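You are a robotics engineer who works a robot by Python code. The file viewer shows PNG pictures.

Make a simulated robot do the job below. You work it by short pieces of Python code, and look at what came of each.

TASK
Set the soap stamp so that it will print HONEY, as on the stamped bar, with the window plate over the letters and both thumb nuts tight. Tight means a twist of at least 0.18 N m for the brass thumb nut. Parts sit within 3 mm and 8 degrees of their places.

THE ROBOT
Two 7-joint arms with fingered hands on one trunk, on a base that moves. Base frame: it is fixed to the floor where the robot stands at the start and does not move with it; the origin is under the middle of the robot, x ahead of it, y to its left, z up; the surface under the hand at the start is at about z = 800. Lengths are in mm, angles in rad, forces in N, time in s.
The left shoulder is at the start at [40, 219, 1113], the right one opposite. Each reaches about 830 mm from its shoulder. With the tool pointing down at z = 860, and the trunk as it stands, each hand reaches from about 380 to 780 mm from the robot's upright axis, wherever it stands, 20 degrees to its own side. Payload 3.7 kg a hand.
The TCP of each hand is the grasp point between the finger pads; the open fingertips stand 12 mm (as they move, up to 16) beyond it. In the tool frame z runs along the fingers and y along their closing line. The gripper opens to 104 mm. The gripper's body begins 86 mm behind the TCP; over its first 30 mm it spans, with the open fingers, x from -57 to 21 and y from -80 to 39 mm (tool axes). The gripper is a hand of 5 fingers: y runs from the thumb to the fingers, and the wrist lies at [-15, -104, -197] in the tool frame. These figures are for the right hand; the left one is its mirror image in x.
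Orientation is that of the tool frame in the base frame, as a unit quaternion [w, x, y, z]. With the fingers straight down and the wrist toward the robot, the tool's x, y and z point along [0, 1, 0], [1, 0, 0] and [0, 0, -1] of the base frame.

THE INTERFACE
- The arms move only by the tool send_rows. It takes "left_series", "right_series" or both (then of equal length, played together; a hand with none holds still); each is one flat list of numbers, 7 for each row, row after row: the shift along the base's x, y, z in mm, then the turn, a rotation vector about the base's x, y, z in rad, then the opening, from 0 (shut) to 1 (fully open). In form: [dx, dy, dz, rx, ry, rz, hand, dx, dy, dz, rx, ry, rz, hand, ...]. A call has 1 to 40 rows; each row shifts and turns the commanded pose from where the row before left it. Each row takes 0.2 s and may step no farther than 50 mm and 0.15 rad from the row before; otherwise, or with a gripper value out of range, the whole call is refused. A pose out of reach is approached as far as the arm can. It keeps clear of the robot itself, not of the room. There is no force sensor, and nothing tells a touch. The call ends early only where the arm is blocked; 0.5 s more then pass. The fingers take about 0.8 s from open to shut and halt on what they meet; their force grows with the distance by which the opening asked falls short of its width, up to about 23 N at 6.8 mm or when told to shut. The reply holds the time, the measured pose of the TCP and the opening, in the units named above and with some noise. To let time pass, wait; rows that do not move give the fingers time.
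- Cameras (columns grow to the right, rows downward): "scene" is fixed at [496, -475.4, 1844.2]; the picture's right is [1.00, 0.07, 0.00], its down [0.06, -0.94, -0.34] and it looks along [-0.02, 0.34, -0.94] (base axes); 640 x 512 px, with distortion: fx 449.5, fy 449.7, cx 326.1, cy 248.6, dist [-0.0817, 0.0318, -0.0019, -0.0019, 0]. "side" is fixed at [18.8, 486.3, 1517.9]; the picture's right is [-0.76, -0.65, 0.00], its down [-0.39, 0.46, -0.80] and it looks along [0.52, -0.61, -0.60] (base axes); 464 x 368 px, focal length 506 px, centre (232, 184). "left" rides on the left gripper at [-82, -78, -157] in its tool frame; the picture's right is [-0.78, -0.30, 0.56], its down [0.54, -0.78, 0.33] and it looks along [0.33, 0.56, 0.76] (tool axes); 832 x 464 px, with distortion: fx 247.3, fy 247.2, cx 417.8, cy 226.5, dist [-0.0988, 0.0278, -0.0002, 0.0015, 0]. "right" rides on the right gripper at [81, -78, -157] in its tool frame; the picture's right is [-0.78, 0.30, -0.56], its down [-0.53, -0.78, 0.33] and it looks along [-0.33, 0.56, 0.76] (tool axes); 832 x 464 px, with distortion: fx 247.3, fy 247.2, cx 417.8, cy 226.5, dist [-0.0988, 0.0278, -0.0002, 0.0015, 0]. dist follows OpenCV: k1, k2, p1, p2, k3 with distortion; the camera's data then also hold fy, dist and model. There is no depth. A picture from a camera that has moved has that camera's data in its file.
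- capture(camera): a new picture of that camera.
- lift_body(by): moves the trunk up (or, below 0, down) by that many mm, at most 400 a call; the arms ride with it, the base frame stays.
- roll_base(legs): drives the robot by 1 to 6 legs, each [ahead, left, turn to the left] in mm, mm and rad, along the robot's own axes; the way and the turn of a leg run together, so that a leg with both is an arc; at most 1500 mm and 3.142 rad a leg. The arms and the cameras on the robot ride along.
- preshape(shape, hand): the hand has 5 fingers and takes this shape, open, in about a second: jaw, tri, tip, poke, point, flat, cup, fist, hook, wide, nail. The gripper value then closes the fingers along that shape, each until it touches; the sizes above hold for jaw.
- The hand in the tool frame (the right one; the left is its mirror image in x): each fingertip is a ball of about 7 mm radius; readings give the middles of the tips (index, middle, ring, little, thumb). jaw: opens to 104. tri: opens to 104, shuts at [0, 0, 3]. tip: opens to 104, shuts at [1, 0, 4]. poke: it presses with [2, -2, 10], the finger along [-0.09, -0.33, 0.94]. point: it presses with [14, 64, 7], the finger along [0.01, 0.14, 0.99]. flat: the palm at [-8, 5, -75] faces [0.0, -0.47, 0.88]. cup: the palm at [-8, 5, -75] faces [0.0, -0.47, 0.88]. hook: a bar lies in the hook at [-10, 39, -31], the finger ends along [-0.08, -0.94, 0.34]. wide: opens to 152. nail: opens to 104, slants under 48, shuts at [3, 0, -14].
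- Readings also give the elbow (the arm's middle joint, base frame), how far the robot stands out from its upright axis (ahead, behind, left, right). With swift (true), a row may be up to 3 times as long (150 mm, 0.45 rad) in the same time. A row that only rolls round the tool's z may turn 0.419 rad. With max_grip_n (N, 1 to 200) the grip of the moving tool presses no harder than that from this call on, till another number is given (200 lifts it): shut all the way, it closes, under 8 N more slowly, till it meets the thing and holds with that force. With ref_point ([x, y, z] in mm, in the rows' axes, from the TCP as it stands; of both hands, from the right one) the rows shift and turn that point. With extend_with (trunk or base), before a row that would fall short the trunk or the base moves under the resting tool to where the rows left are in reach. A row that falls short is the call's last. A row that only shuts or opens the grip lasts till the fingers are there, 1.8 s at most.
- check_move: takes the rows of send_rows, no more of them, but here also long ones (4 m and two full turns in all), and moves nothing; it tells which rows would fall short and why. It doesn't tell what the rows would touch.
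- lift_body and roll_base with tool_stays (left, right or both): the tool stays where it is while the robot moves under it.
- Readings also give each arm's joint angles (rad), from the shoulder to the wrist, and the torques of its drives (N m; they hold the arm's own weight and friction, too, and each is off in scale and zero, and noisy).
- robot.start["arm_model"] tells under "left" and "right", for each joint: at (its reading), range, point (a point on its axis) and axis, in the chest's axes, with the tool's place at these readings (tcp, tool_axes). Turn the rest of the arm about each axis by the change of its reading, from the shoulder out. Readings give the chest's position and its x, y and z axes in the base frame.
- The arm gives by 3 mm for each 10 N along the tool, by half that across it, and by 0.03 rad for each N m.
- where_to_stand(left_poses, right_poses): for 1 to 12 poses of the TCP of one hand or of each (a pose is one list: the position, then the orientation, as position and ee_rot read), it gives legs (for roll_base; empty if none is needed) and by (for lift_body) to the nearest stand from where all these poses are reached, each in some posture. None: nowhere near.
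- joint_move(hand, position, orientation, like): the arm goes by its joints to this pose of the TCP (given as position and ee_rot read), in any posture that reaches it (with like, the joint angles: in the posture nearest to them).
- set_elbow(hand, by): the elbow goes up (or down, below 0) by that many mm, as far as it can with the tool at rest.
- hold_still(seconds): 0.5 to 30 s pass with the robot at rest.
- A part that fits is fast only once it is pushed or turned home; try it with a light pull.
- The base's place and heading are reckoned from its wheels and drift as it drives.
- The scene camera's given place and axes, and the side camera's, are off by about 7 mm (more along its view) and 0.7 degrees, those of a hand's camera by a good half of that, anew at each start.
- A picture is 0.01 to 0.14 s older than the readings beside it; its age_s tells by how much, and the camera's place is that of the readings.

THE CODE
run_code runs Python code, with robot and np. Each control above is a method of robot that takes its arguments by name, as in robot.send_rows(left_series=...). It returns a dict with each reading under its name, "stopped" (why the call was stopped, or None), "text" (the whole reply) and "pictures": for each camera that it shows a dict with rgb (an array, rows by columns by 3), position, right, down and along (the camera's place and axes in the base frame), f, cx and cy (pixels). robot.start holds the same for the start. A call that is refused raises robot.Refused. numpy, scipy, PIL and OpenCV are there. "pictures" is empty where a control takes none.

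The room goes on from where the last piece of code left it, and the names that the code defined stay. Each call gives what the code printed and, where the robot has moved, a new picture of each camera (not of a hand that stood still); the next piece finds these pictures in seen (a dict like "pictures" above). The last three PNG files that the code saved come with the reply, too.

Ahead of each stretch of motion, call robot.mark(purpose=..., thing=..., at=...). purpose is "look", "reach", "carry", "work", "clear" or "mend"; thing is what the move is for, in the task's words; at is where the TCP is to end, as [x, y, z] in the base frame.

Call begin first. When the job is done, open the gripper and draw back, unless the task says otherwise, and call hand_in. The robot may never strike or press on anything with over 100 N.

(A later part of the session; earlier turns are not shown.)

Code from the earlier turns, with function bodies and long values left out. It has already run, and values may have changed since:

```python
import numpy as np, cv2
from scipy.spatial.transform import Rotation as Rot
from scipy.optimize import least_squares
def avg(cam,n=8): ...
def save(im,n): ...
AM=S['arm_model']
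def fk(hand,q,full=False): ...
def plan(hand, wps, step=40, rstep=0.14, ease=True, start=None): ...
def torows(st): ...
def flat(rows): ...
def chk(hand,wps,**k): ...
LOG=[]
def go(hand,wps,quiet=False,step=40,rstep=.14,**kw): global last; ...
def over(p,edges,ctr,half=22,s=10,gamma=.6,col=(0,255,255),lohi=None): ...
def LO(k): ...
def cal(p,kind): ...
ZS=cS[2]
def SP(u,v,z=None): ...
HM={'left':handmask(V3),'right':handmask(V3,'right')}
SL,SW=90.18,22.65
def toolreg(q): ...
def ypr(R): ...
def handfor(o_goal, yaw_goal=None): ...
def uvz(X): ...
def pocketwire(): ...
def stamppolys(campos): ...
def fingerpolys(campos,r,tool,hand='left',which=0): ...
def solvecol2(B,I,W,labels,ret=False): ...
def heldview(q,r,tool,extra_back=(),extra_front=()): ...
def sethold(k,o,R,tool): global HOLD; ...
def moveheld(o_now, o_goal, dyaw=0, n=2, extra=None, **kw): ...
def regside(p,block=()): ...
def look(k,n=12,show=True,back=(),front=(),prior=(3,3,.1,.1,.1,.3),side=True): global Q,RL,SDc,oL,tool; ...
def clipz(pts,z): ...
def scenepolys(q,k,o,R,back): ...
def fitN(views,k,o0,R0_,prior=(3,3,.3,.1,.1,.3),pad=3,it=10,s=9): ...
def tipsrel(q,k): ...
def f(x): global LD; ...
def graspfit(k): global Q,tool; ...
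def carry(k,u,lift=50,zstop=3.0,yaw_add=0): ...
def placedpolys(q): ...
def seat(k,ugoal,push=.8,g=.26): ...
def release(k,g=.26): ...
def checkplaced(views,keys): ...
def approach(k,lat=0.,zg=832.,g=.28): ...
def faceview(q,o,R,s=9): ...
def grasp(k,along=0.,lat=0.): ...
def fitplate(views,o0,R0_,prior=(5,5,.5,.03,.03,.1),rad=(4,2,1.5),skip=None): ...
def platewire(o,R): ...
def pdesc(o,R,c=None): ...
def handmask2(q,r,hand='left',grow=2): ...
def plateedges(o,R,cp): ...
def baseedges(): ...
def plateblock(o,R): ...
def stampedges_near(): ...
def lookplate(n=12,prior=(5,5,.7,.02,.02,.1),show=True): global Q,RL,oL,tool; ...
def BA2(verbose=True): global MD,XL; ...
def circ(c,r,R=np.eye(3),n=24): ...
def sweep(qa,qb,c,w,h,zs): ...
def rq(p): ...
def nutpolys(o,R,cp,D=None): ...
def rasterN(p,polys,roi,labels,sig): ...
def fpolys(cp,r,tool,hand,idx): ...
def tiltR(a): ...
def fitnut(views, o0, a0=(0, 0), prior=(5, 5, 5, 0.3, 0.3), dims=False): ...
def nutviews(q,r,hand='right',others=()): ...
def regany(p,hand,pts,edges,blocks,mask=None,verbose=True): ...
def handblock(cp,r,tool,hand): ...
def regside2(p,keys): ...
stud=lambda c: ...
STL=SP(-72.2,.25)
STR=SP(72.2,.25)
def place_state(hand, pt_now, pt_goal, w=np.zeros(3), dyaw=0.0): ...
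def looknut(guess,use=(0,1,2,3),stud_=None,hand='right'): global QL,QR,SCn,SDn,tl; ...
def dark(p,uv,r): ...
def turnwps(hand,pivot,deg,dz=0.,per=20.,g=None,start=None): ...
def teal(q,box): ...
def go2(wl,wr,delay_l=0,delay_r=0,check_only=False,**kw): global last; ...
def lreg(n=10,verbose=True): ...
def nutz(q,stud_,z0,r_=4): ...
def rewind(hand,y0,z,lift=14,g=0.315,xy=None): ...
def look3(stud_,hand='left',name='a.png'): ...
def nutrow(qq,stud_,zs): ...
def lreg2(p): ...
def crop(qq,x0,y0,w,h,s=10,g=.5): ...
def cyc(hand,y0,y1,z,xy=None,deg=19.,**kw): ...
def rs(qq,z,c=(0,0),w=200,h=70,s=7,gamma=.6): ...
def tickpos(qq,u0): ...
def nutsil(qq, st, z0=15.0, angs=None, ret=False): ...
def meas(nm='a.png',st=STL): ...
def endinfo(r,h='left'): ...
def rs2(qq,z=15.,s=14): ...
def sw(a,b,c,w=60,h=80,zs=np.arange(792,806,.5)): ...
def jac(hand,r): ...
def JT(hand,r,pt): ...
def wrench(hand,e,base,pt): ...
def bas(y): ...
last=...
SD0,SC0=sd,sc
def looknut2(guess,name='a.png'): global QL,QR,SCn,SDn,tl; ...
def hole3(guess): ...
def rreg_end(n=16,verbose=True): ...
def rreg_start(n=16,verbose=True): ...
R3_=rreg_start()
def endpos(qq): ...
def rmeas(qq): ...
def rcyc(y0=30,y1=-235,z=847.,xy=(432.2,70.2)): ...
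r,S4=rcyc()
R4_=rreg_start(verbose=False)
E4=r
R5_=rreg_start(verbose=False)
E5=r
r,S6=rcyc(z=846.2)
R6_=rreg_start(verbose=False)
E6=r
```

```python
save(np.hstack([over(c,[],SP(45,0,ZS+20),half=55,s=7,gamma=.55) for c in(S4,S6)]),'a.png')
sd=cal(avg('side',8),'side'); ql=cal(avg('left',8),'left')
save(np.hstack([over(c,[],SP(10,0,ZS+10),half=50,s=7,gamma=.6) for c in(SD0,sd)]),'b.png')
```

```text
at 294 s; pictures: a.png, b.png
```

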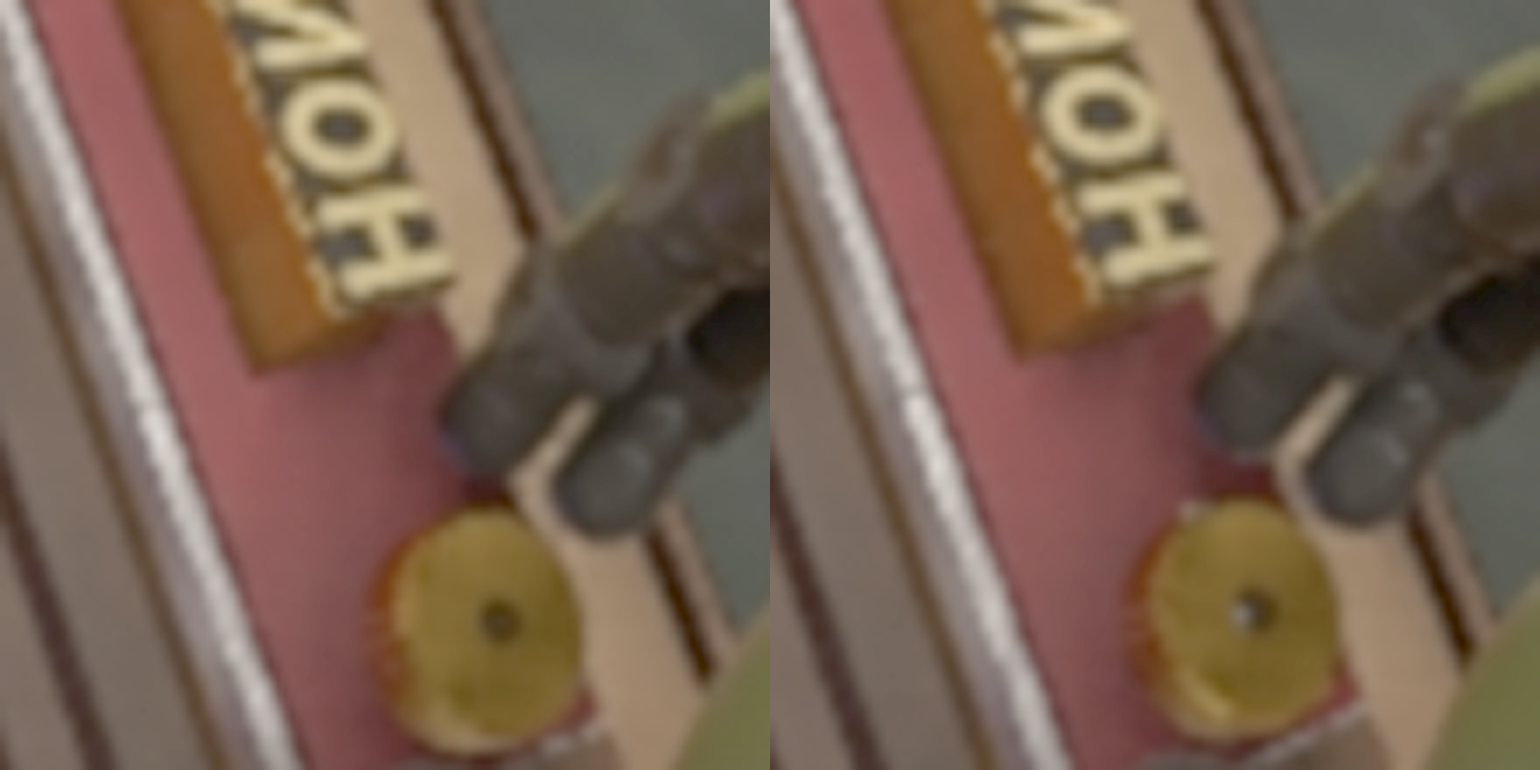

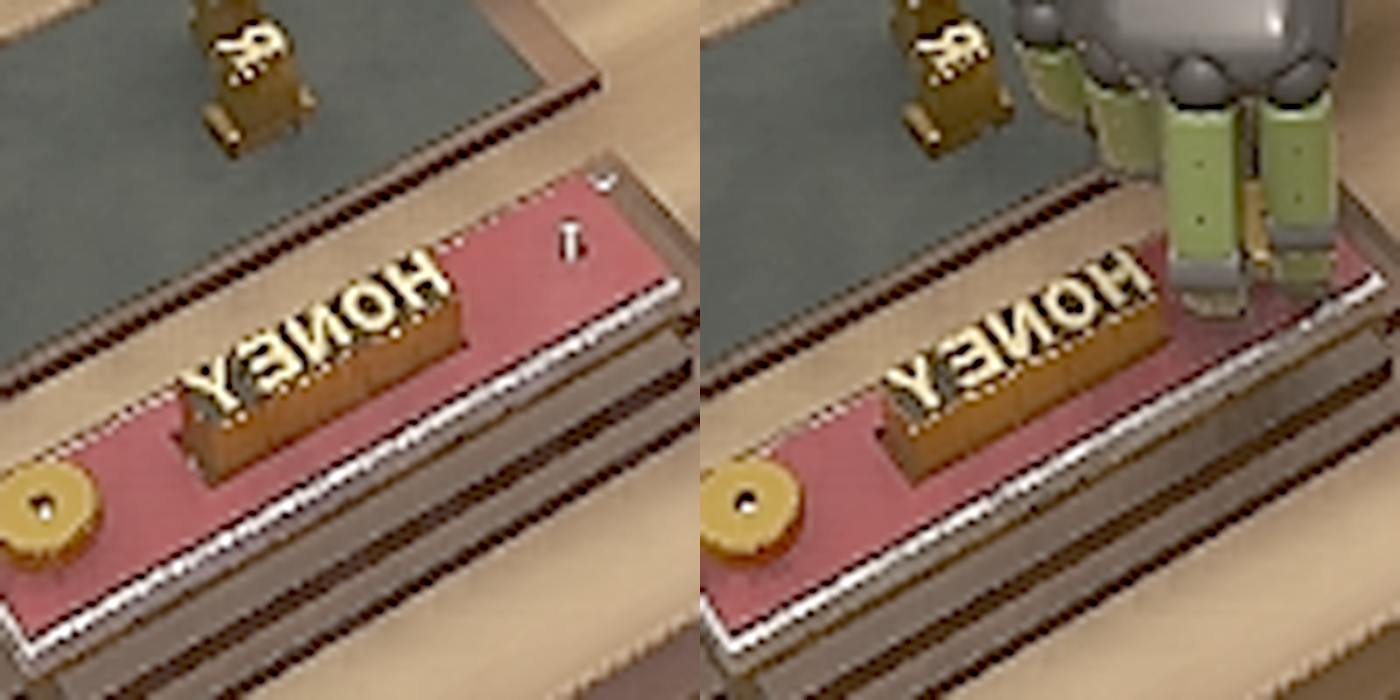

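```python
r,S7=rcyc(z=846.7); R7_=rreg_start(verbose=False); rmeas(R7_); E7=r
bR=np.mean([e['right_joint torques'] for e in(E4,E5,E6)],0)
for e in(E4,E5,E6,E7): print(wrench('right',e,bR,STR+[0,0,12]))
save(np.hstack([over(c,[],STR+[0,0,15],half=42,s=7,gamma=.6) for c in(S7,R6_,R7_)]),'a.png')
```

```text
right t 298.0 cmd [432.2  70.2 846.7] 30.0 err [-0.1 -1.1  1.3] [-0.002 -0.003 -0.   ] w 34.6 stop None
  end [72.03  2.34 20.88] [12.99, 0.54, 6.31, 0.16, -0.71, -0.25, -0.04] [[8.2, 23.9, 4.1], [-8.7, 24.0, 3.5], [0.2, -25.3, 2.8]]
  hole px [419.4375 272.6875]
right t 301.9 cmd [432.2  70.2 846.7] -235.0 err [-4.  -2.   0.6] [-0.006  0.011 -0.003] w 17.7 stop None
  end [73.82 -1.24 20.18] [15.09, 1.69, 8.49, -0.72, -0.45, -1.44, -0.19] [[8.9, 12.8, 3.6], [-9.8, 16.1, 4.6], [1.4, -18.1, 2.3]]
end [89.3 86.3] nut [ 0.26 16.5  12.94] 51 hole 18.45
[-1.64 -1.76  0.32 -0.03]
[-0.62 -0.13 -0.1   0.04]
[ 2.26  1.91 -0.2  -0.01]
[ 5.07  2.19 -0.07 -0.03]
at 302 s; pictures: scene, side, a.png
```

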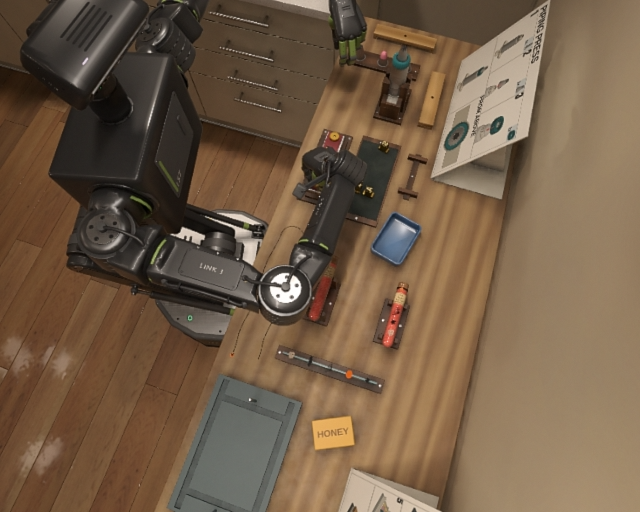

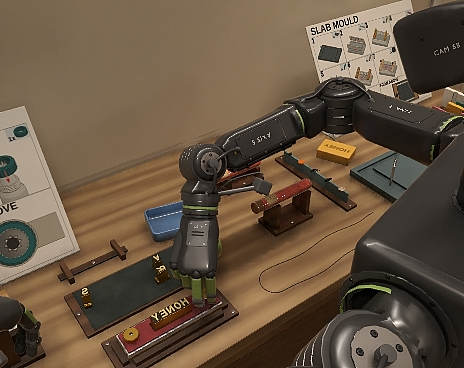

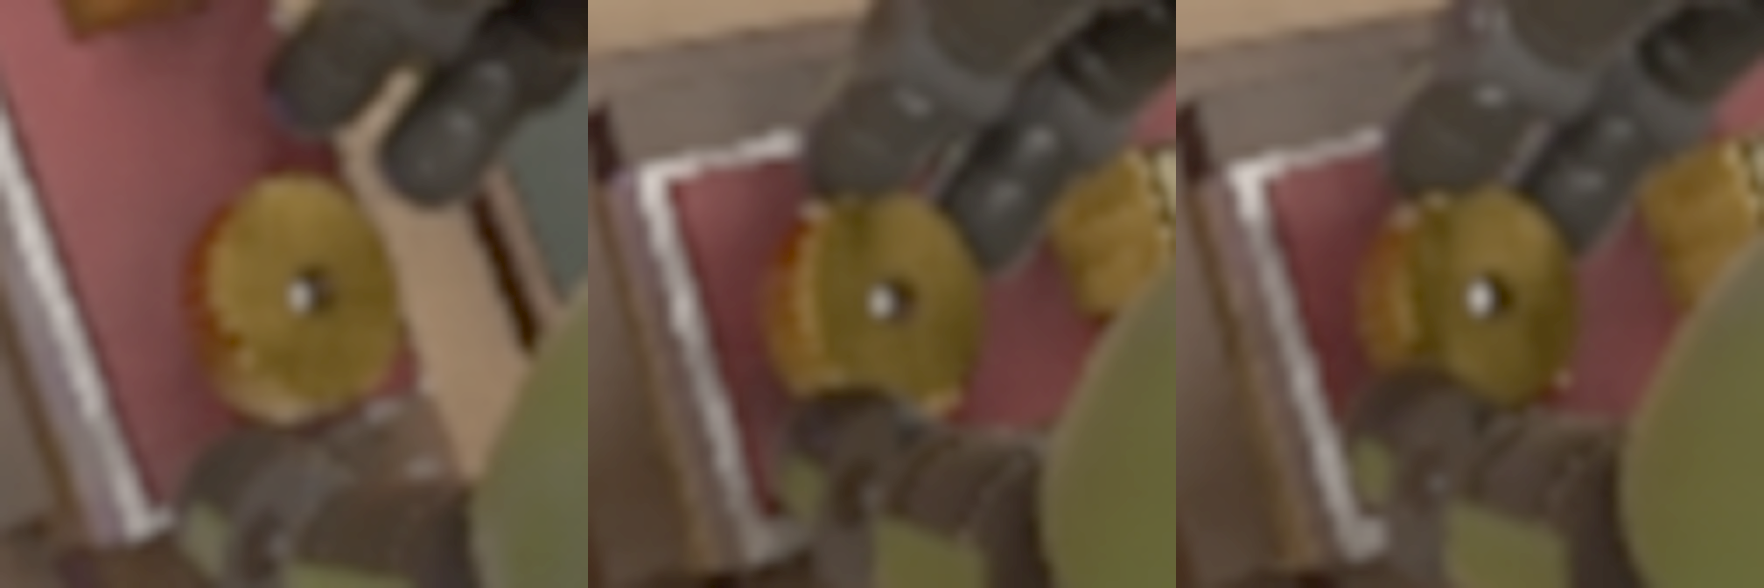

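```python
r=go('right',[dict(g=0.33,n=1)]); endinfo(r,'right'); U235=r
r=go('right',[dict(p=[432.0,70.4,847.0],yaw=-228,n=1),dict(yaw=-160,n=4),dict(n=1)]); endinfo(r,'right'); U160=r; print(r['right_joint angles'],r['chest position'])
def rreg_mid(n=16,verbose=True):
    p=avg('right',n); q=rq(p)
    return regany(p,'right',('sb_nr','sb_fr','sb_fl','sb_nl','mat_r'),[(SP(SL,-SW),SP(SL,SW),8),(SP(SL,SW),SP(-SL,SW),24)],[],handmask2(q,last,'right')|HM['right'],verbose)
T0=rreg_mid(); t_,R_=toolreg(T0); print(uvz(t_),(R_.T@(STR+[0,0,15.8]-t_)).round(1),nutsil(T0,STR,16))
SCn=cal(avg('scene',12),'scene')
save(np.hstack([crop(T0,375,225,90,95),over(SCn,[],STR+[0,0,15],half=(35,47),s=10,gamma=.6)[:950].copy() if False else np.pad(over(SCn,[],STR+[0,0,15],half=(35,47),s=10,gamma=.6),((0,10),(0,0),(0,0)))]),'a.png')
```

```text
right t 303.2 cmd [432.2  70.2 846.7] -235.0 err [-0.7 -0.7  0.9] [-0.001  0.002 -0.002] w 34.9 stop None
  end [71.78  1.67 20.48] [14.61, 0.0, 7.13, 0.3, 0.52, -0.44, 0.01] [[8.9, 24.6, 4.2], [-9.4, 24.8, 4.2], [0.0, -26.0, 3.1]]
right t 305.0 cmd [432.   70.4 847. ] -160.0 err [-1.  -0.8  1. ] [-0.     0.003  0.001] w 35.4 stop None
  end [71.8   1.16 20.88] [13.86, -1.13, 5.71, 0.16, 0.59, 0.28, 0.09] [[8.9, 24.6, 4.2], [-9.4, 24.8, 4.2], [0.0, -26.0, 3.1]]
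[1.473, -0.148, -1.655, 1.084, -1.11, 1.866, 0.939] [62.5, 3.8, 1111.1]
reg [ 0.13 -2.04 -0.11] [ 0.0015  0.0004 -0.0001] {'sb_fr': 0.8, 'mat_r': 0.1} 17 edge rms 0.24
[73.98  2.56 21.1 ] [-2.8  0.9  5.3] (array([ 3.46086786, 21.17316499, 12.45579806]), 40)
at 305 s; pictures: scene, right, side, a.png
```

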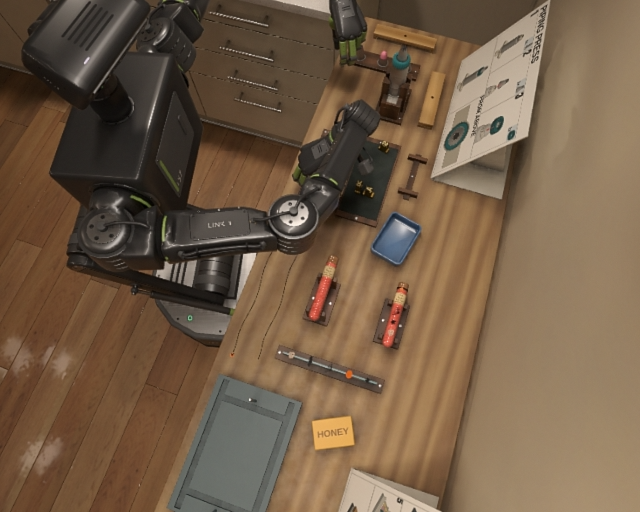

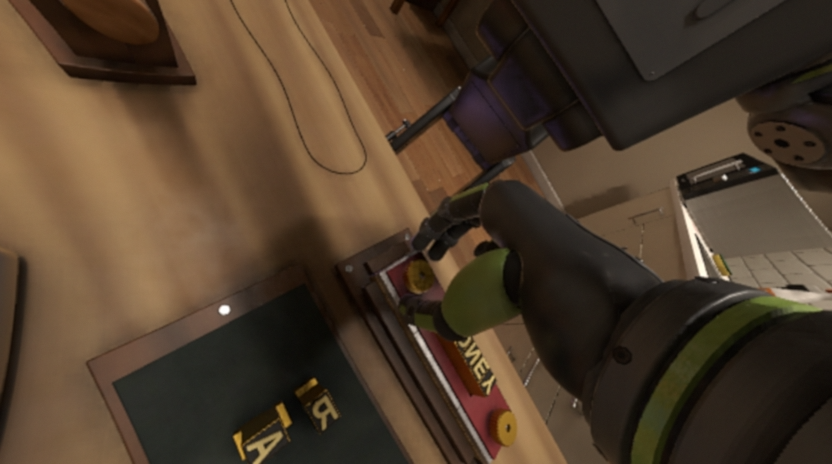

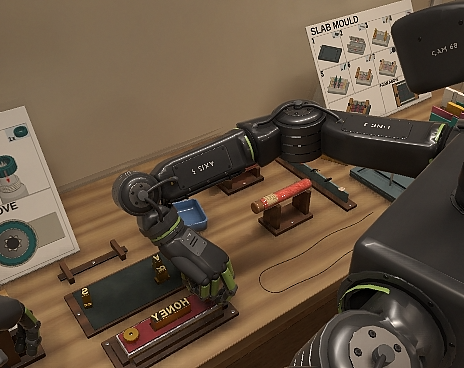

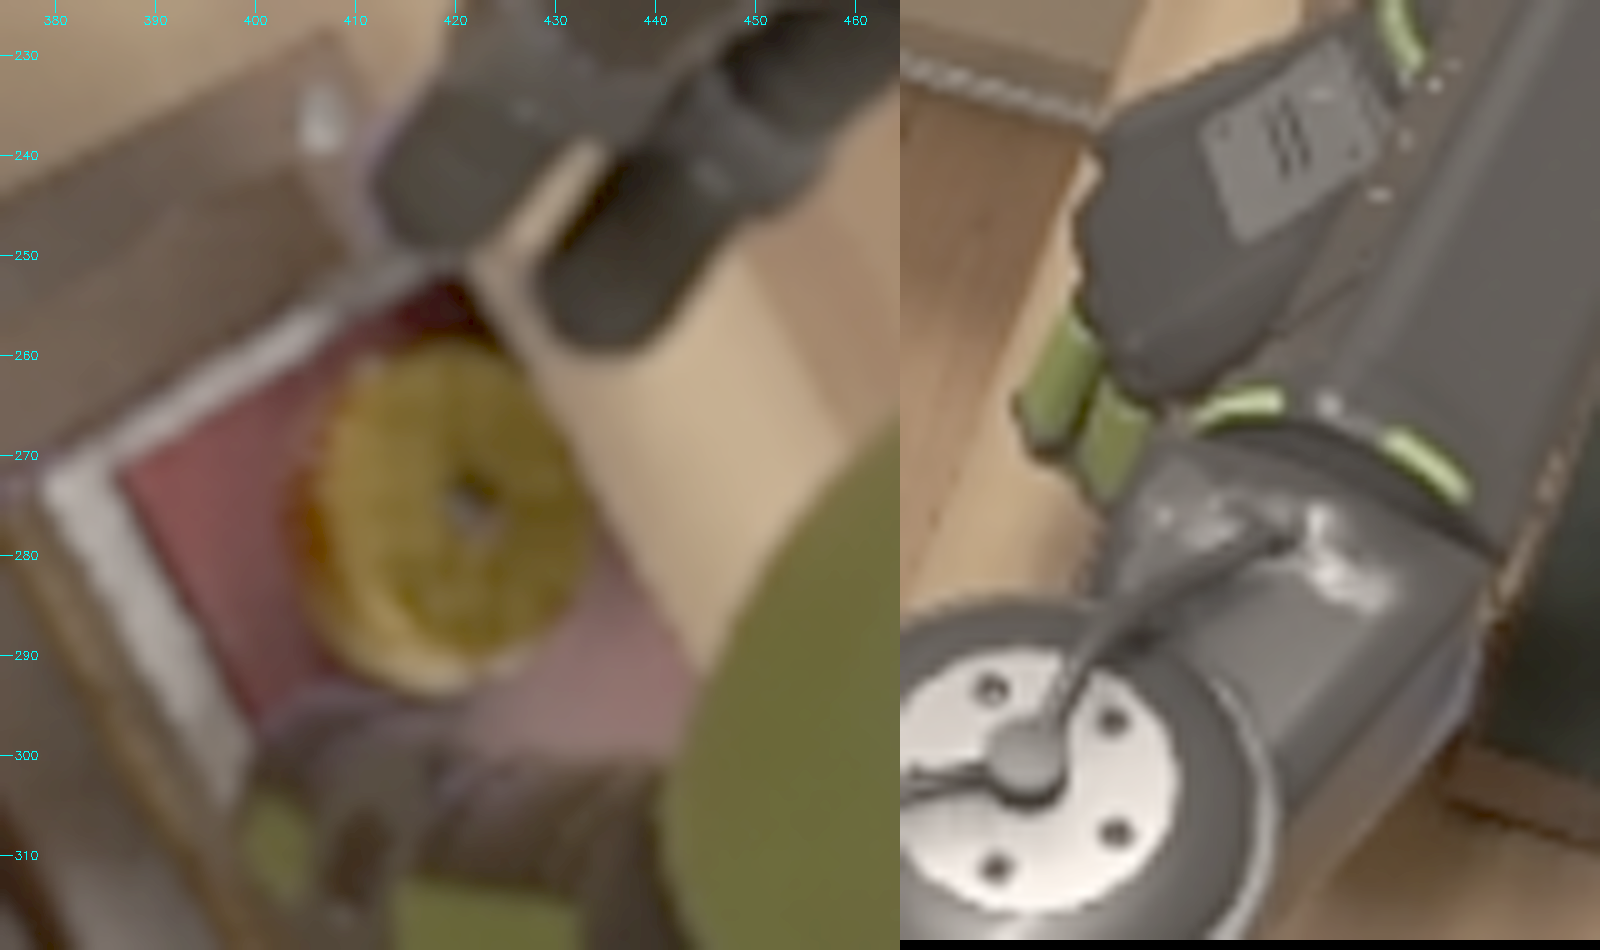

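```python
r=go('right',[dict(d=[-0.8,2.3,-0.7],n=1),dict(n=1),dict(g=0,n=1),dict(n=2)],max_grip_n=200); endinfo(r,'right'); C160=r
b160R=np.array(U160['right_joint torques']); print(wrench('right',r,b160R,STR+[0,0,12]))
T1=rq(avg('right',12)); save(np.hstack([crop(c,375,225,90,95) for c in(T0,T1)]),'a.png')
```

```text
right t 306.9 cmd [431.2  72.7 846.3] -160.0 err [ 0.1 -2.1 -0.4] [-0.     0.003  0.001] w 16.2 stop None
  end [70.76  1.21 18.78] [14.16, -0.73, 5.75, 0.71, 0.77, 0.43, 0.03] [[8.9, 13.6, 4.2], [-10.3, 15.3, 2.8], [-0.9, -16.8, 2.9]]
[-0.57 -0.31  0.83  0.1 ]
at 307 s; pictures: scene, right, side, a.png
```

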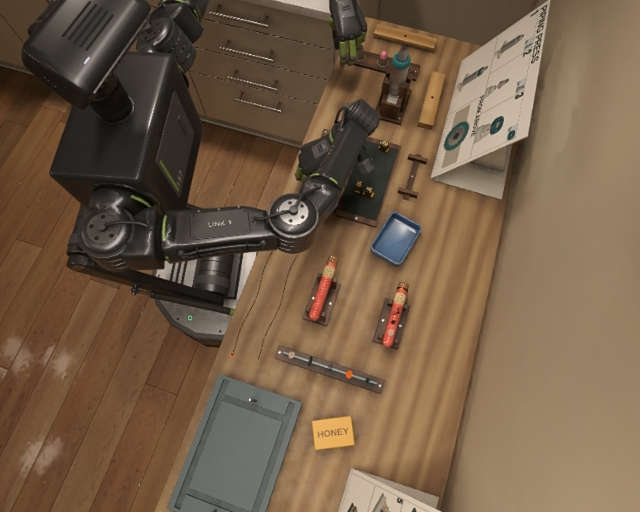

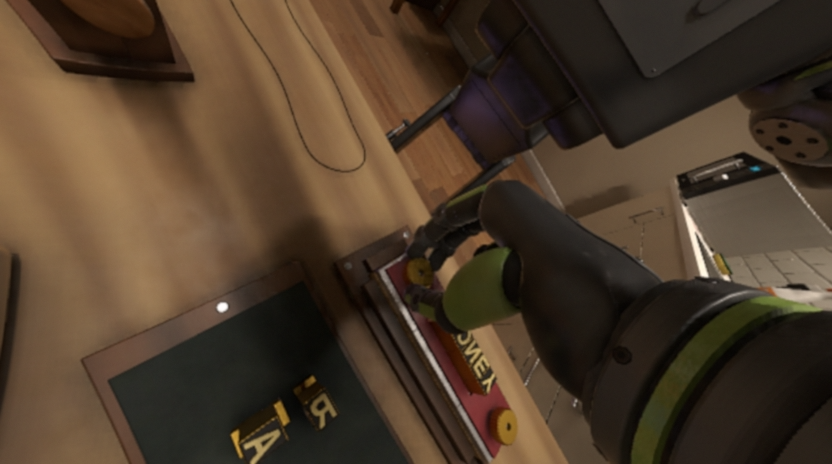

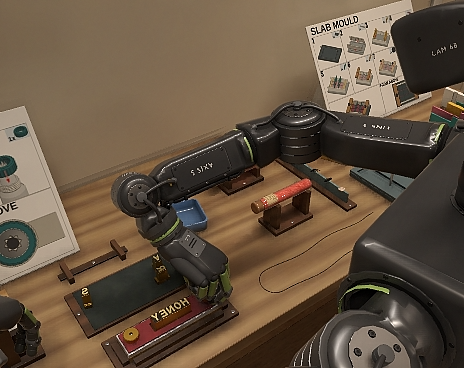

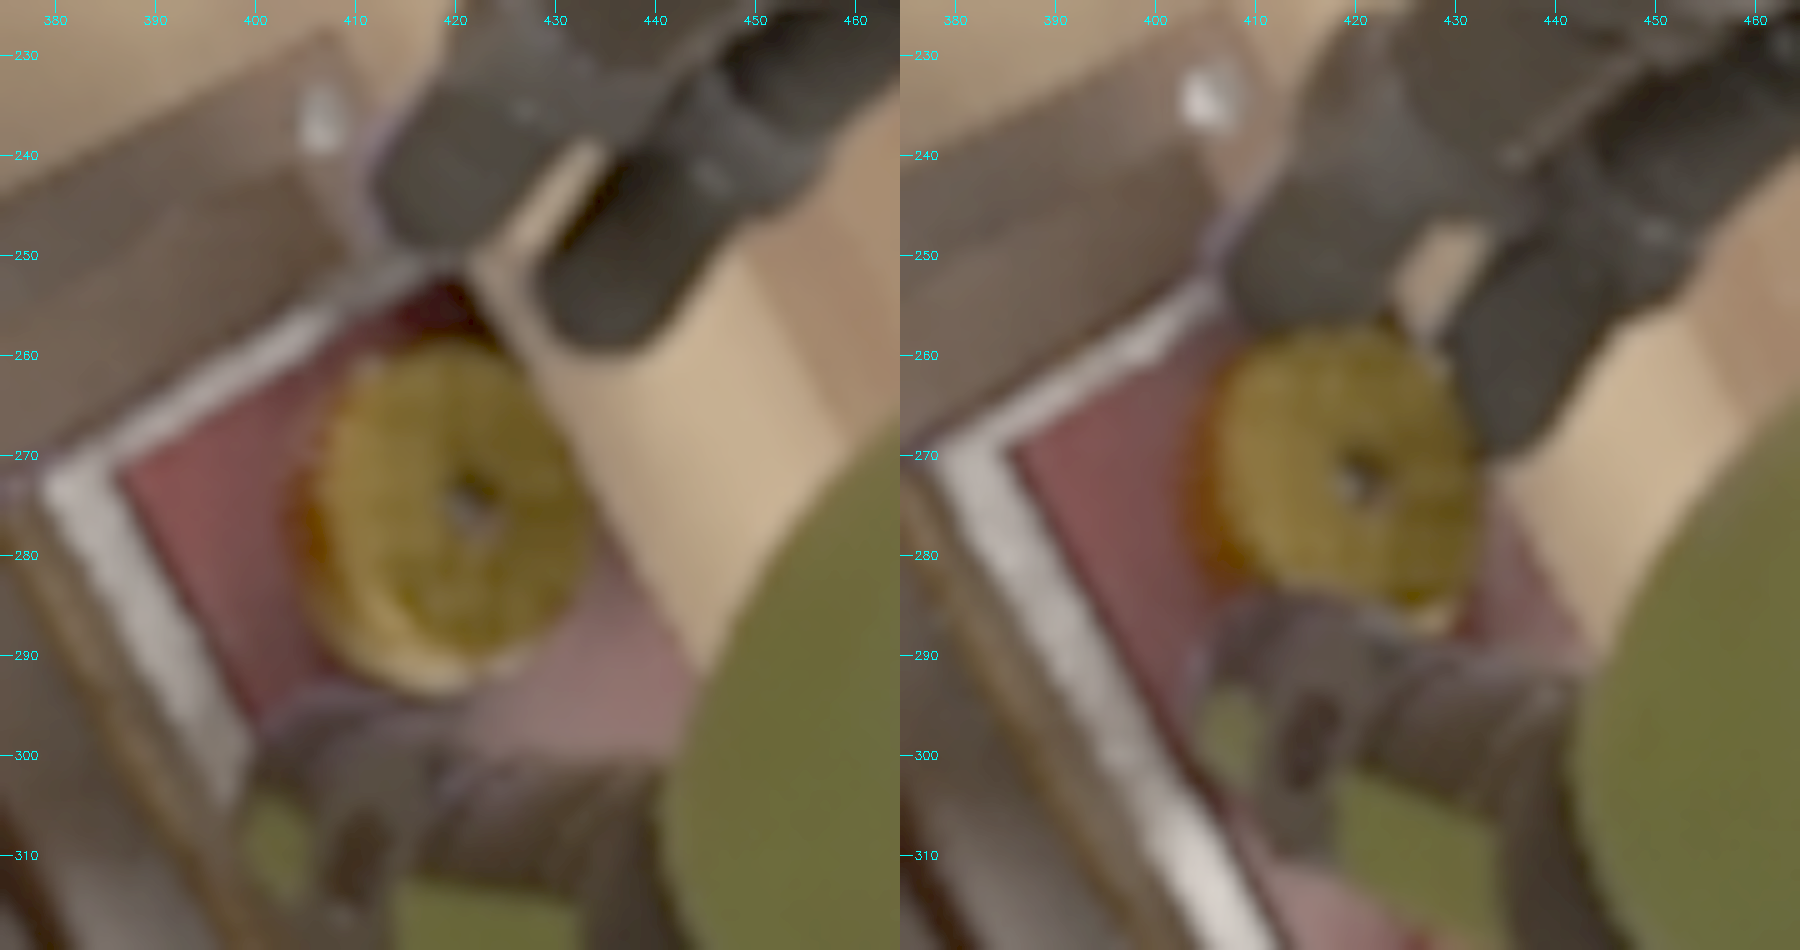

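```python
b160R=np.mean([U160['right_joint torques'],C160['right_joint torques']],0); b235R=np.mean([e['right_joint torques'] for e in(U235,E4,E5,E6)],0)
def basR(y): t=(y+160)/(-75.); return b160R*(1-t)+b235R*t
r=go('right',[dict(yaw=-180,d=[0.3,-1.8,0],n=3),dict(n=2)]); endinfo(r,'right'); print(wrench('right',r,basR(-180),STR+[0,0,12])); L180=r
T2=rq(avg('right',12)); save(np.hstack([crop(c,375,225,90,95) for c in(T1,T2)]),'a.png')
```

```text
right t 308.0 cmd [431.5  70.9 846.3] -180.0 err [-0.1  0.3  0.3] [-0.003  0.003  0.003] w 15.7 stop None
  end [70.15  1.17 19.48] [14.73, 0.49, 5.59, 0.36, 0.57, 0.69, 0.08] [[10.5, 13.9, 4.0], [-8.9, 14.3, 2.9], [-4.1, -15.7, 2.0]]
[ 0.34 -2.34  1.14  0.08]
at 308 s; pictures: scene, right, side, a.png
```

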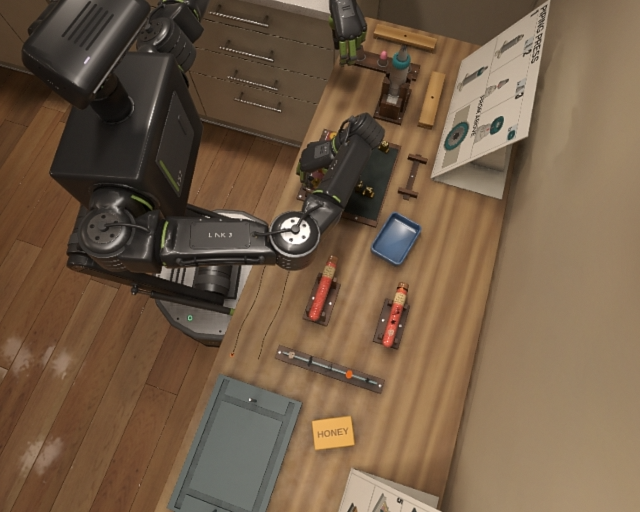

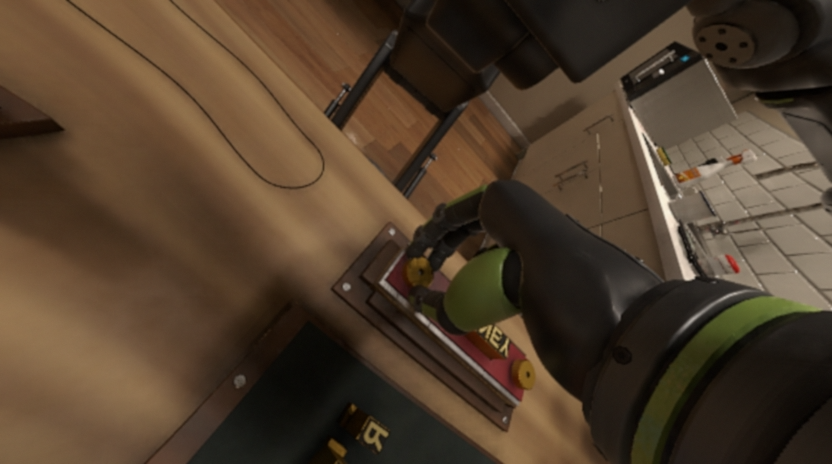

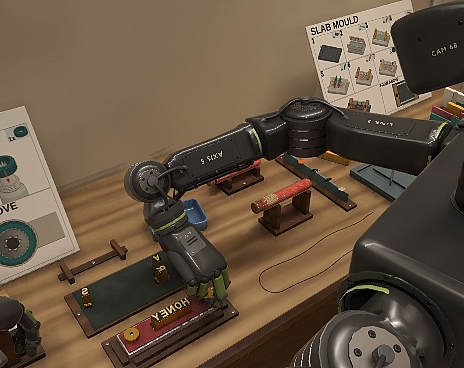

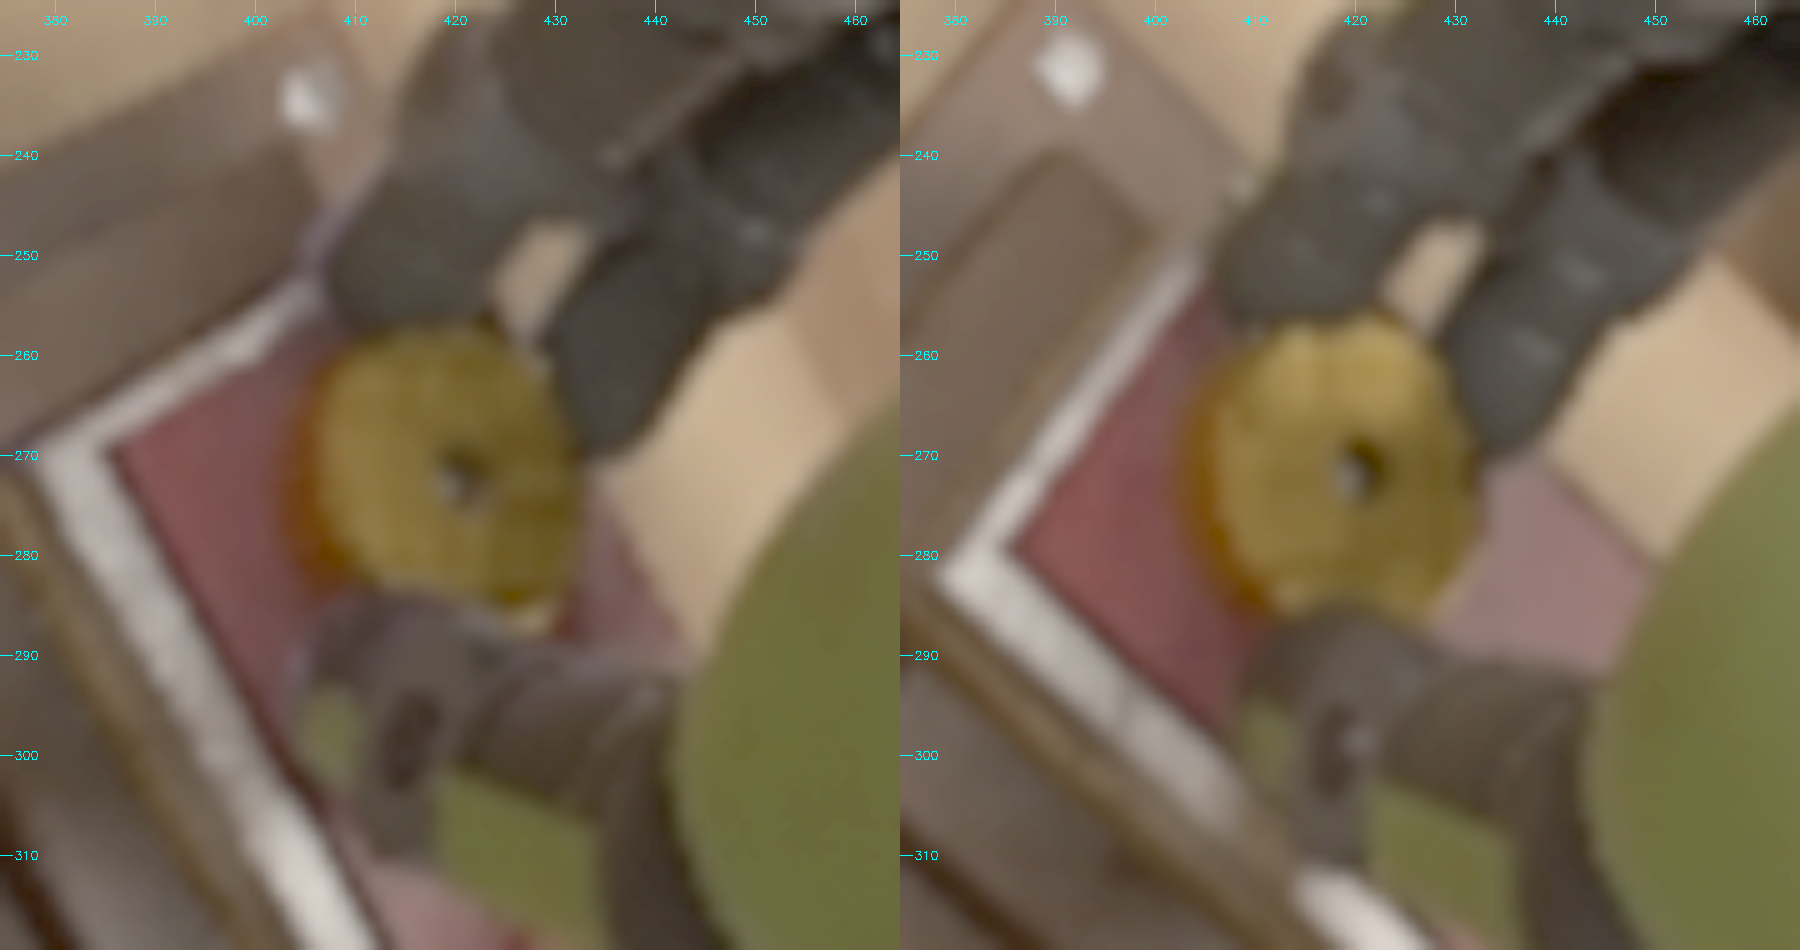

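```python
def frames(hand,q):
    m=AM[hand]; Rm=np.eye(3); t=np.zeros(3); P=[];A=[];Rs=[]
    for i in range(7):
        a=np.array(m['axis'][i]); a=a/np.linalg.norm(a); p=np.array(m['point'][i])
        P.append(Rm@p+t); A.append(Rm@a)
        Ri=Rot.from_rotvec(a*(q[i]-m['at'][i])).as_matrix(); t=Rm@(p-Ri@p)+t; Rm=Rm@Ri; Rs.append(Rm.copy())
    return np.array(P)/1000,np.array(A),Rs
def linkframe(hand,q):
    # link-fixed frames built from the axes themselves, so that both arms share mirrored parameters
    P,A,Rs=frames(hand,q); _,Rt=fk(hand,q); F=[]
    for i in range(7):
        b=A[i+1] if i<6 else Rt[:,2]; x=b-(b@A[i])*A[i]; x/=np.linalg.norm(x); F.append(np.c_[x,np.cross(A[i],x),A[i]])
    return P,A,F
def regr(hand,q):
    P,A,F=linkframe(hand,q); g=np.array([0,0,9.81]); Y=np.zeros((7,28))
    for i in range(7):
        for j in range(i+1):
            Y[j,4*i]=A[j]@np.cross(P[i]-P[j],g); Y[j,4*i+1:4*i+4]=[A[j]@np.cross(F[i][:,k],g) for k in range(3)]
    return Y
data={'left':[],'right':[]}
for h,c,e in LOG:
    for hh in('left','right'):
        if hh+'_joint angles' not in e: continue
        p=np.array(e[hh+'_position']); near=min(np.linalg.norm((p-STL)[:2]),np.linalg.norm((p-STR)[:2]))<15 and p[2]<853
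        if near and e[hh+'_gripper_width']<28: continue
        q=np.array(e[hh+'_joint angles'])
        if any(np.abs(q-d[0]).max()<.03 for d in data[hh][-3:]) and h!=hh: continue
        data[hh].append((q,np.array(e[hh+'_joint torques']),e['t']))
print({k:len(v) for k,v in data.items()})
sgj=np.array([.7,.6,.5,.45,.2,.15,.045]); GM={}
def gfit(hand,prior=None,ps=None):
    Y=np.array([regr(hand,q) for q,_,_ in data[hand]]); T=np.array([t for _,t,_ in data[hand]])
    x0=np.zeros(28) if prior is None else prior; ps=np.tile([2,.3,.3,.3],7) if ps is None else ps
    f=lambda x:np.r_[(((Y@x[:28])*(1+x[28:35])+x[35:]-T)/sgj).ravel(),(x[:28]-x0)/ps,x[28:35]/.05,x[35:]/(sgj*.8)]
    s=least_squares(f,np.r_[x0,np.zeros(14)],loss='soft_l1'); res=(Y@s.x[:28])*(1+s.x[28:35])+s.x[35:]-T; print(hand,res.std(0).round(2),s.x[28:35].round(2),s.x[35:].round(2)); GM[hand]=s.x; return s.x
xl=gfit('left')
print(np.array(AM['right']['axis']).round(2),np.array(AM['right']['at']))
xr=gfit('right'); print(np.c_[xl[:28].reshape(7,4),xr[:28].reshape(7,4)].round(2))
```

```text
{'left': 72, 'right': 25}
left [0.45 0.44 0.29 0.26 0.08 0.09 0.04] [ 0.    0.01  0.02 -0.02 -0.   -0.02  0.01] [-0.04  0.4   0.02 -0.68 -0.09  0.17  0.02]
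[[ 0.   -1.    0.  ]
 [ 0.01 -0.   -1.  ]
 [ 0.66 -0.75  0.01]
 [-0.52 -0.44  0.73]
 [ 0.38  0.64  0.66]
 [-0.54  0.74 -0.41]
 [ 0.6  -0.   -0.8 ]] [ 1.57778  0.85364 -0.82641  1.8045  -1.92684  1.87274 -2.40035]
right [0.51 0.48 0.43 0.34 0.07 0.1  0.05] [-0.01 -0.01  0.01  0.02  0.   -0.   -0.  ] [-0.06  0.47  0.07  0.13  0.05  0.01 -0.01]
[[ 0.    0.01  0.13 -0.    0.    0.09  0.    0.  ]
 [-0.   -0.07 -0.06  0.01 -0.    0.07  0.03  0.09]
 [ 0.29  0.02  0.04 -0.07  0.29  0.    0.01  0.07]
 [ 1.15  0.   -0.    0.02  1.05 -0.01  0.01  0.  ]
 [ 1.13  0.    0.    0.    0.97 -0.01 -0.02 -0.01]
 [ 1.08  0.21  0.02  0.    0.83  0.04 -0.02 -0.01]
 [ 0.55 -0.39 -0.    0.21  0.97  0.01  0.    0.04]]
at 308 s; pictures: none, as the robot has not moved
```

```python
def regr2(hand,q):
    P,A,Rs=frames(hand,q); tz=fk(hand,q)[1][:,2]
    if hand=='right': P=P*[1,-1,1]; A=A*[-1,1,-1]; tz=tz*[1,-1,1]
    g=np.array([0,0,9.81]); Y=np.zeros((7,28))
    for i in range(7):
        b=A[i+1] if i<6 else tz; x=b-(b@A[i])*A[i]; x/=np.linalg.norm(x); F=np.c_[x,np.cross(A[i],x),A[i]]
        for j in range(i+1):
            Y[j,4*i]=A[j]@np.cross(P[i]-P[j],g); Y[j,4*i+1:4*i+4]=[A[j]@np.cross(F[:,k],g) for k in range(3)]
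    return Y
YY={h:np.array([regr2(h,q) for q,_,_ in data[h]]) for h in data}; TT={h:np.array([t for _,t,_ in data[h]]) for h in data}
sgj=np.array([.5,.45,.35,.3,.08,.09,.045])
def pred(h,Y,x): k=28+(14 if h=='right' else 0); return (Y@x[:28])*(1+x[k:k+7])+x[k+7:k+14]
f=lambda x:np.r_[np.concatenate([((pred(h,YY[h],x)-TT[h])/sgj).ravel() for h in YY]),x[:28]/np.tile([1,.1,.1,.1],7),x[28:35]/.05,x[42:49]/.05,x[35:42]/(sgj*1.5),x[49:]/(sgj*1.5)]
s=least_squares(f,np.zeros(56),loss='soft_l1'); GX=s.x
for h in YY: print(h,(pred(h,YY[h],GX)-TT[h]).std(0).round(2))
print(GX[:28].reshape(7,4).round(3),GX[28:].reshape(4,7).round(2))
def W2(h,e,pt):
    q=np.array(e[h+'_joint angles']); d=np.array(e[h+'_joint torques'])-pred(h,regr2(h,q),GX); A_=JT(h,e,pt)[:,[0,1,2,5]]/sgj[:,None]
    return np.linalg.lstsq(A_,d/sgj,rcond=None)[0].round(2),np.sqrt(np.linalg.inv(A_.T@A_)[3,3]).round(3)
for h,c,e in LOG:
    if e['t']>125 and c['p'][2]<850 and c['p'][2]>840: print(h,e['t'],round(c['yaw']),e[h+'_gripper_width'],*W2(h,e,(STL if h=='left' else STR)+[0,0,12]),'thumb',e[h+'_fingertips'][4][0])
```

```text
left [0.46 0.44 0.29 0.26 0.08 0.09 0.04]
right [0.6  0.49 0.43 0.34 0.07 0.1  0.05]
[[ 0.    -0.009  0.055 -0.   ]
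 [-0.001 -0.026 -0.04  -0.009]
 [ 0.249  0.014  0.004 -0.026]
 [ 1.424  0.01   0.002  0.014]
 [ 1.071  0.005  0.01   0.01 ]
 [ 0.636 -0.038  0.022  0.005]
 [ 1.066  0.006 -0.002 -0.038]] [[-0.    0.02  0.04 -0.02  0.   -0.02 -0.  ]
 [-0.61  0.4   0.16 -0.68 -0.14  0.21  0.03]
 [-0.01 -0.02 -0.01  0.05  0.02 -0.02 -0.  ]
 [ 0.04  0.5   0.08  0.14  0.03  0.03  0.  ]]
left 125.7 45 19.3 [ 0.14 -0.08 -1.47 -0.03] 0.053 thumb -1.6
left 129.3 -195 18.7 [-0.53  1.11  0.4  -0.  ] 0.053 thumb -1.0
left 134.9 45 20.1 [ 0.32  0.64 -2.47  0.01] 0.054 thumb 0.4
left 138.2 -195 17.4 [-0.42  0.95 -3.78  0.01] 0.053 thumb -0.7
left 142.3 45 34.3 [ 0.35 -0.07 -1.39 -0.04] 0.054 thumb 0.3
left 146.6 -215 22.9 [-6.32  0.18 -2.12 -0.03] 0.054 thumb 0.2
left 151.3 45 32.9 [ 0.78 -0.36 -3.62 -0.07] 0.054 thumb 1.4
left 155.2 -215 22.0 [-1.53 -1.39 -1.17  0.  ] 0.054 thumb -3.2
left 159.6 45 33.6 [ 1.15  0.2  -3.96 -0.05] 0.054 thumb -0.2
left 163.8 -215 16.8 [-1.48  1.08 -2.77 -0.  ] 0.053 thumb -0.1
left 168.5 45 32.3 [ 0.21 -0.34 -2.41  0.01] 0.054 thumb 0.2
left 172.6 -215 19.8 [-0.76  1.05 -0.79 -0.02] 0.053 thumb -1.5
left 177.1 45 33.2 [-0.16  0.21 -1.17 -0.07] 0.054 thumb 0.1
left 181.5 -215 18.5 [ 1.34  2.29 -1.66 -0.15] 0.054 thumb -0.1
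left 186.1 45 33.7 [-0.16  0.4  -0.26 -0.02] 0.054 thumb 0.1
left 190.6 -215 18.9 [-0.43  1.14  0.28 -0.06] 0.054 thumb -0.3
left 195.0 45 33.1 [-0.15  0.23  0.31 -0.08] 0.054 thumb -0.3
left 199.5 -215 17.3 [ 2.17  1.66 -3.96 -0.07] 0.054 thumb -0.2
left 203.9 45 32.6 [ 0.79  0.22 -2.19 -0.12] 0.054 thumb -0.2
left 208.0 -215 17.6 [ 2.07  3.66 -3.95 -0.1 ] 0.054 thumb 1.9
left 212.3 45 35.0 [-0.59  0.26 -0.2  -0.09] 0.054 thumb 1.0
left 213.8 45 19.9 [-0.03  1.08 -0.42 -0.01] 0.054 thumb 0.0
left 215.1 5 19.3 [ 1.55 -4.02 -2.06 -0.33] 0.052 thumb -4.0
left 218.3 -215 12.3 [ 8.27 11.93 -2.45 -0.23] 0.054 thumb 4.2
left 219.6 -215 35.1 [ 0.19  0.4   0.63 -0.  ] 0.054 thumb -0.1
left 220.9 -158 35.1 [ 0.08  0.28 -0.24 -0.01] 0.052 thumb -0.1
left 221.8 -158 22.9 [ 1.86  0.95 -3.05 -0.01] 0.052 thumb -1.4
left 223.7 -215 10.2 [12.18  6.25 -4.09 -0.01] 0.054 thumb 8.8
left 226.0 -160 35.0 [ 0.19  0.49  0.87 -0.05] 0.052 thumb -0.6
left 227.7 -160 15.8 [ 0.41  0.42  1.38 -0.03] 0.052 thumb 0.0
left 228.8 -178 14.2 [-0.05  3.95  0.78 -0.25] 0.053 thumb -4.7
left 229.7 -190 14.4 [ 1.48 -2.02  1.02 -0.13] 0.053 thumb -4.3
left 231.1 -190 14.5 [ 2.03 -3.44  0.99 -0.24] 0.053 thumb -2.9
left 232.4 -190 35.0 [-0.03  0.13  0.08 -0.05] 0.053 thumb -0.8
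left 234.8 -162 16.2 [0.15 1.08 0.27 0.03] 0.052 thumb 0.6
left 236.3 -183 13.6 [ 1.61  0.79  0.77 -0.19] 0.053 thumb -7.3
left 237.6 -195 2.7 [12.99  3.31 -8.   -0.06] 0.054 thumb 7.6
right 253.7 45 12.0 [-0.52 -0.98 -1.14  0.07] 0.055 thumb -0.7
right 258.1 -200 15.2 [ 0.95 -8.4  -0.07  0.03] 0.052 thumb -1.9
right 263.7 128 33.8 [ 0.51 -0.07  1.03  0.02] 0.049 thumb 0.0
right 269.0 -230 19.1 [ 1.99  0.74 -1.06 -0.03] 0.053 thumb 0.5
right 273.3 30 34.2 [-0.38 -0.53  0.3   0.05] 0.051 thumb -0.2
right 277.2 -235 18.2 [-1.27 -2.13 -0.05 -0.07] 0.054 thumb 0.4
right 281.4 30 32.6 [-0.69 -0.29  1.52 -0.11] 0.051 thumb 0.3
right 285.3 -235 17.6 [-0.3  -0.49 -0.22  0.  ] 0.054 thumb 0.0
right 289.6 30 33.0 [ 0.83  0.76 -1.17  0.03] 0.051 thumb 0.1
right 293.7 -235 19.3 [ 2.51  1.53 -0.27 -0.05] 0.054 thumb -1.9
right 298.0 30 34.6 [-0.17  0.19 -0.39  0.05] 0.051 thumb 0.2
right 301.9 -235 17.7 [ 5.44  1.79 -0.15 -0.06] 0.054 thumb 1.4
right 303.2 -235 34.9 [ 0.18 -0.55  0.39 -0.02] 0.054 thumb 0.0
right 305.0 -160 35.4 [-0.32 -0.17 -0.74 -0.1 ] 0.053 thumb 0.0
right 306.9 -160 16.2 [-1.01 -0.41  0.09 -0.01] 0.053 thumb -0.9
right 308.0 -180 15.7 [ 0.   -2.58  0.28  0.02] 0.052 thumb -4.1
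at 308 s; pictures: none, as the robot has not moved
```

```python
r=go('right',[dict(yaw=-195,n=2),dict(n=2)]); endinfo(r,'right'); print(W2('right',r,STR+[0,0,12])); L195=r
T3=rq(avg('right',12)); save(np.hstack([crop(c,375,225,90,95) for c in(T2,T3)]),'a.png')
```

```text
right t 308.9 cmd [431.5  70.9 846.3] -195.0 err [-2.  -0.8  0.3] [-0.003  0.    -0.002] w 15.8 stop None
  end [71.67 -0.42 19.48] [15.05, 0.22, 7.13, 0.56, 0.75, -0.28, 0.12] [[8.9, 13.8, 4.3], [-8.1, 15.2, 4.6], [1.1, -16.7, 2.1]]
(array([ 0.77,  0.36,  0.96, -0.18]), np.float64(0.052))
at 309 s; pictures: scene, right, side, a.png
```

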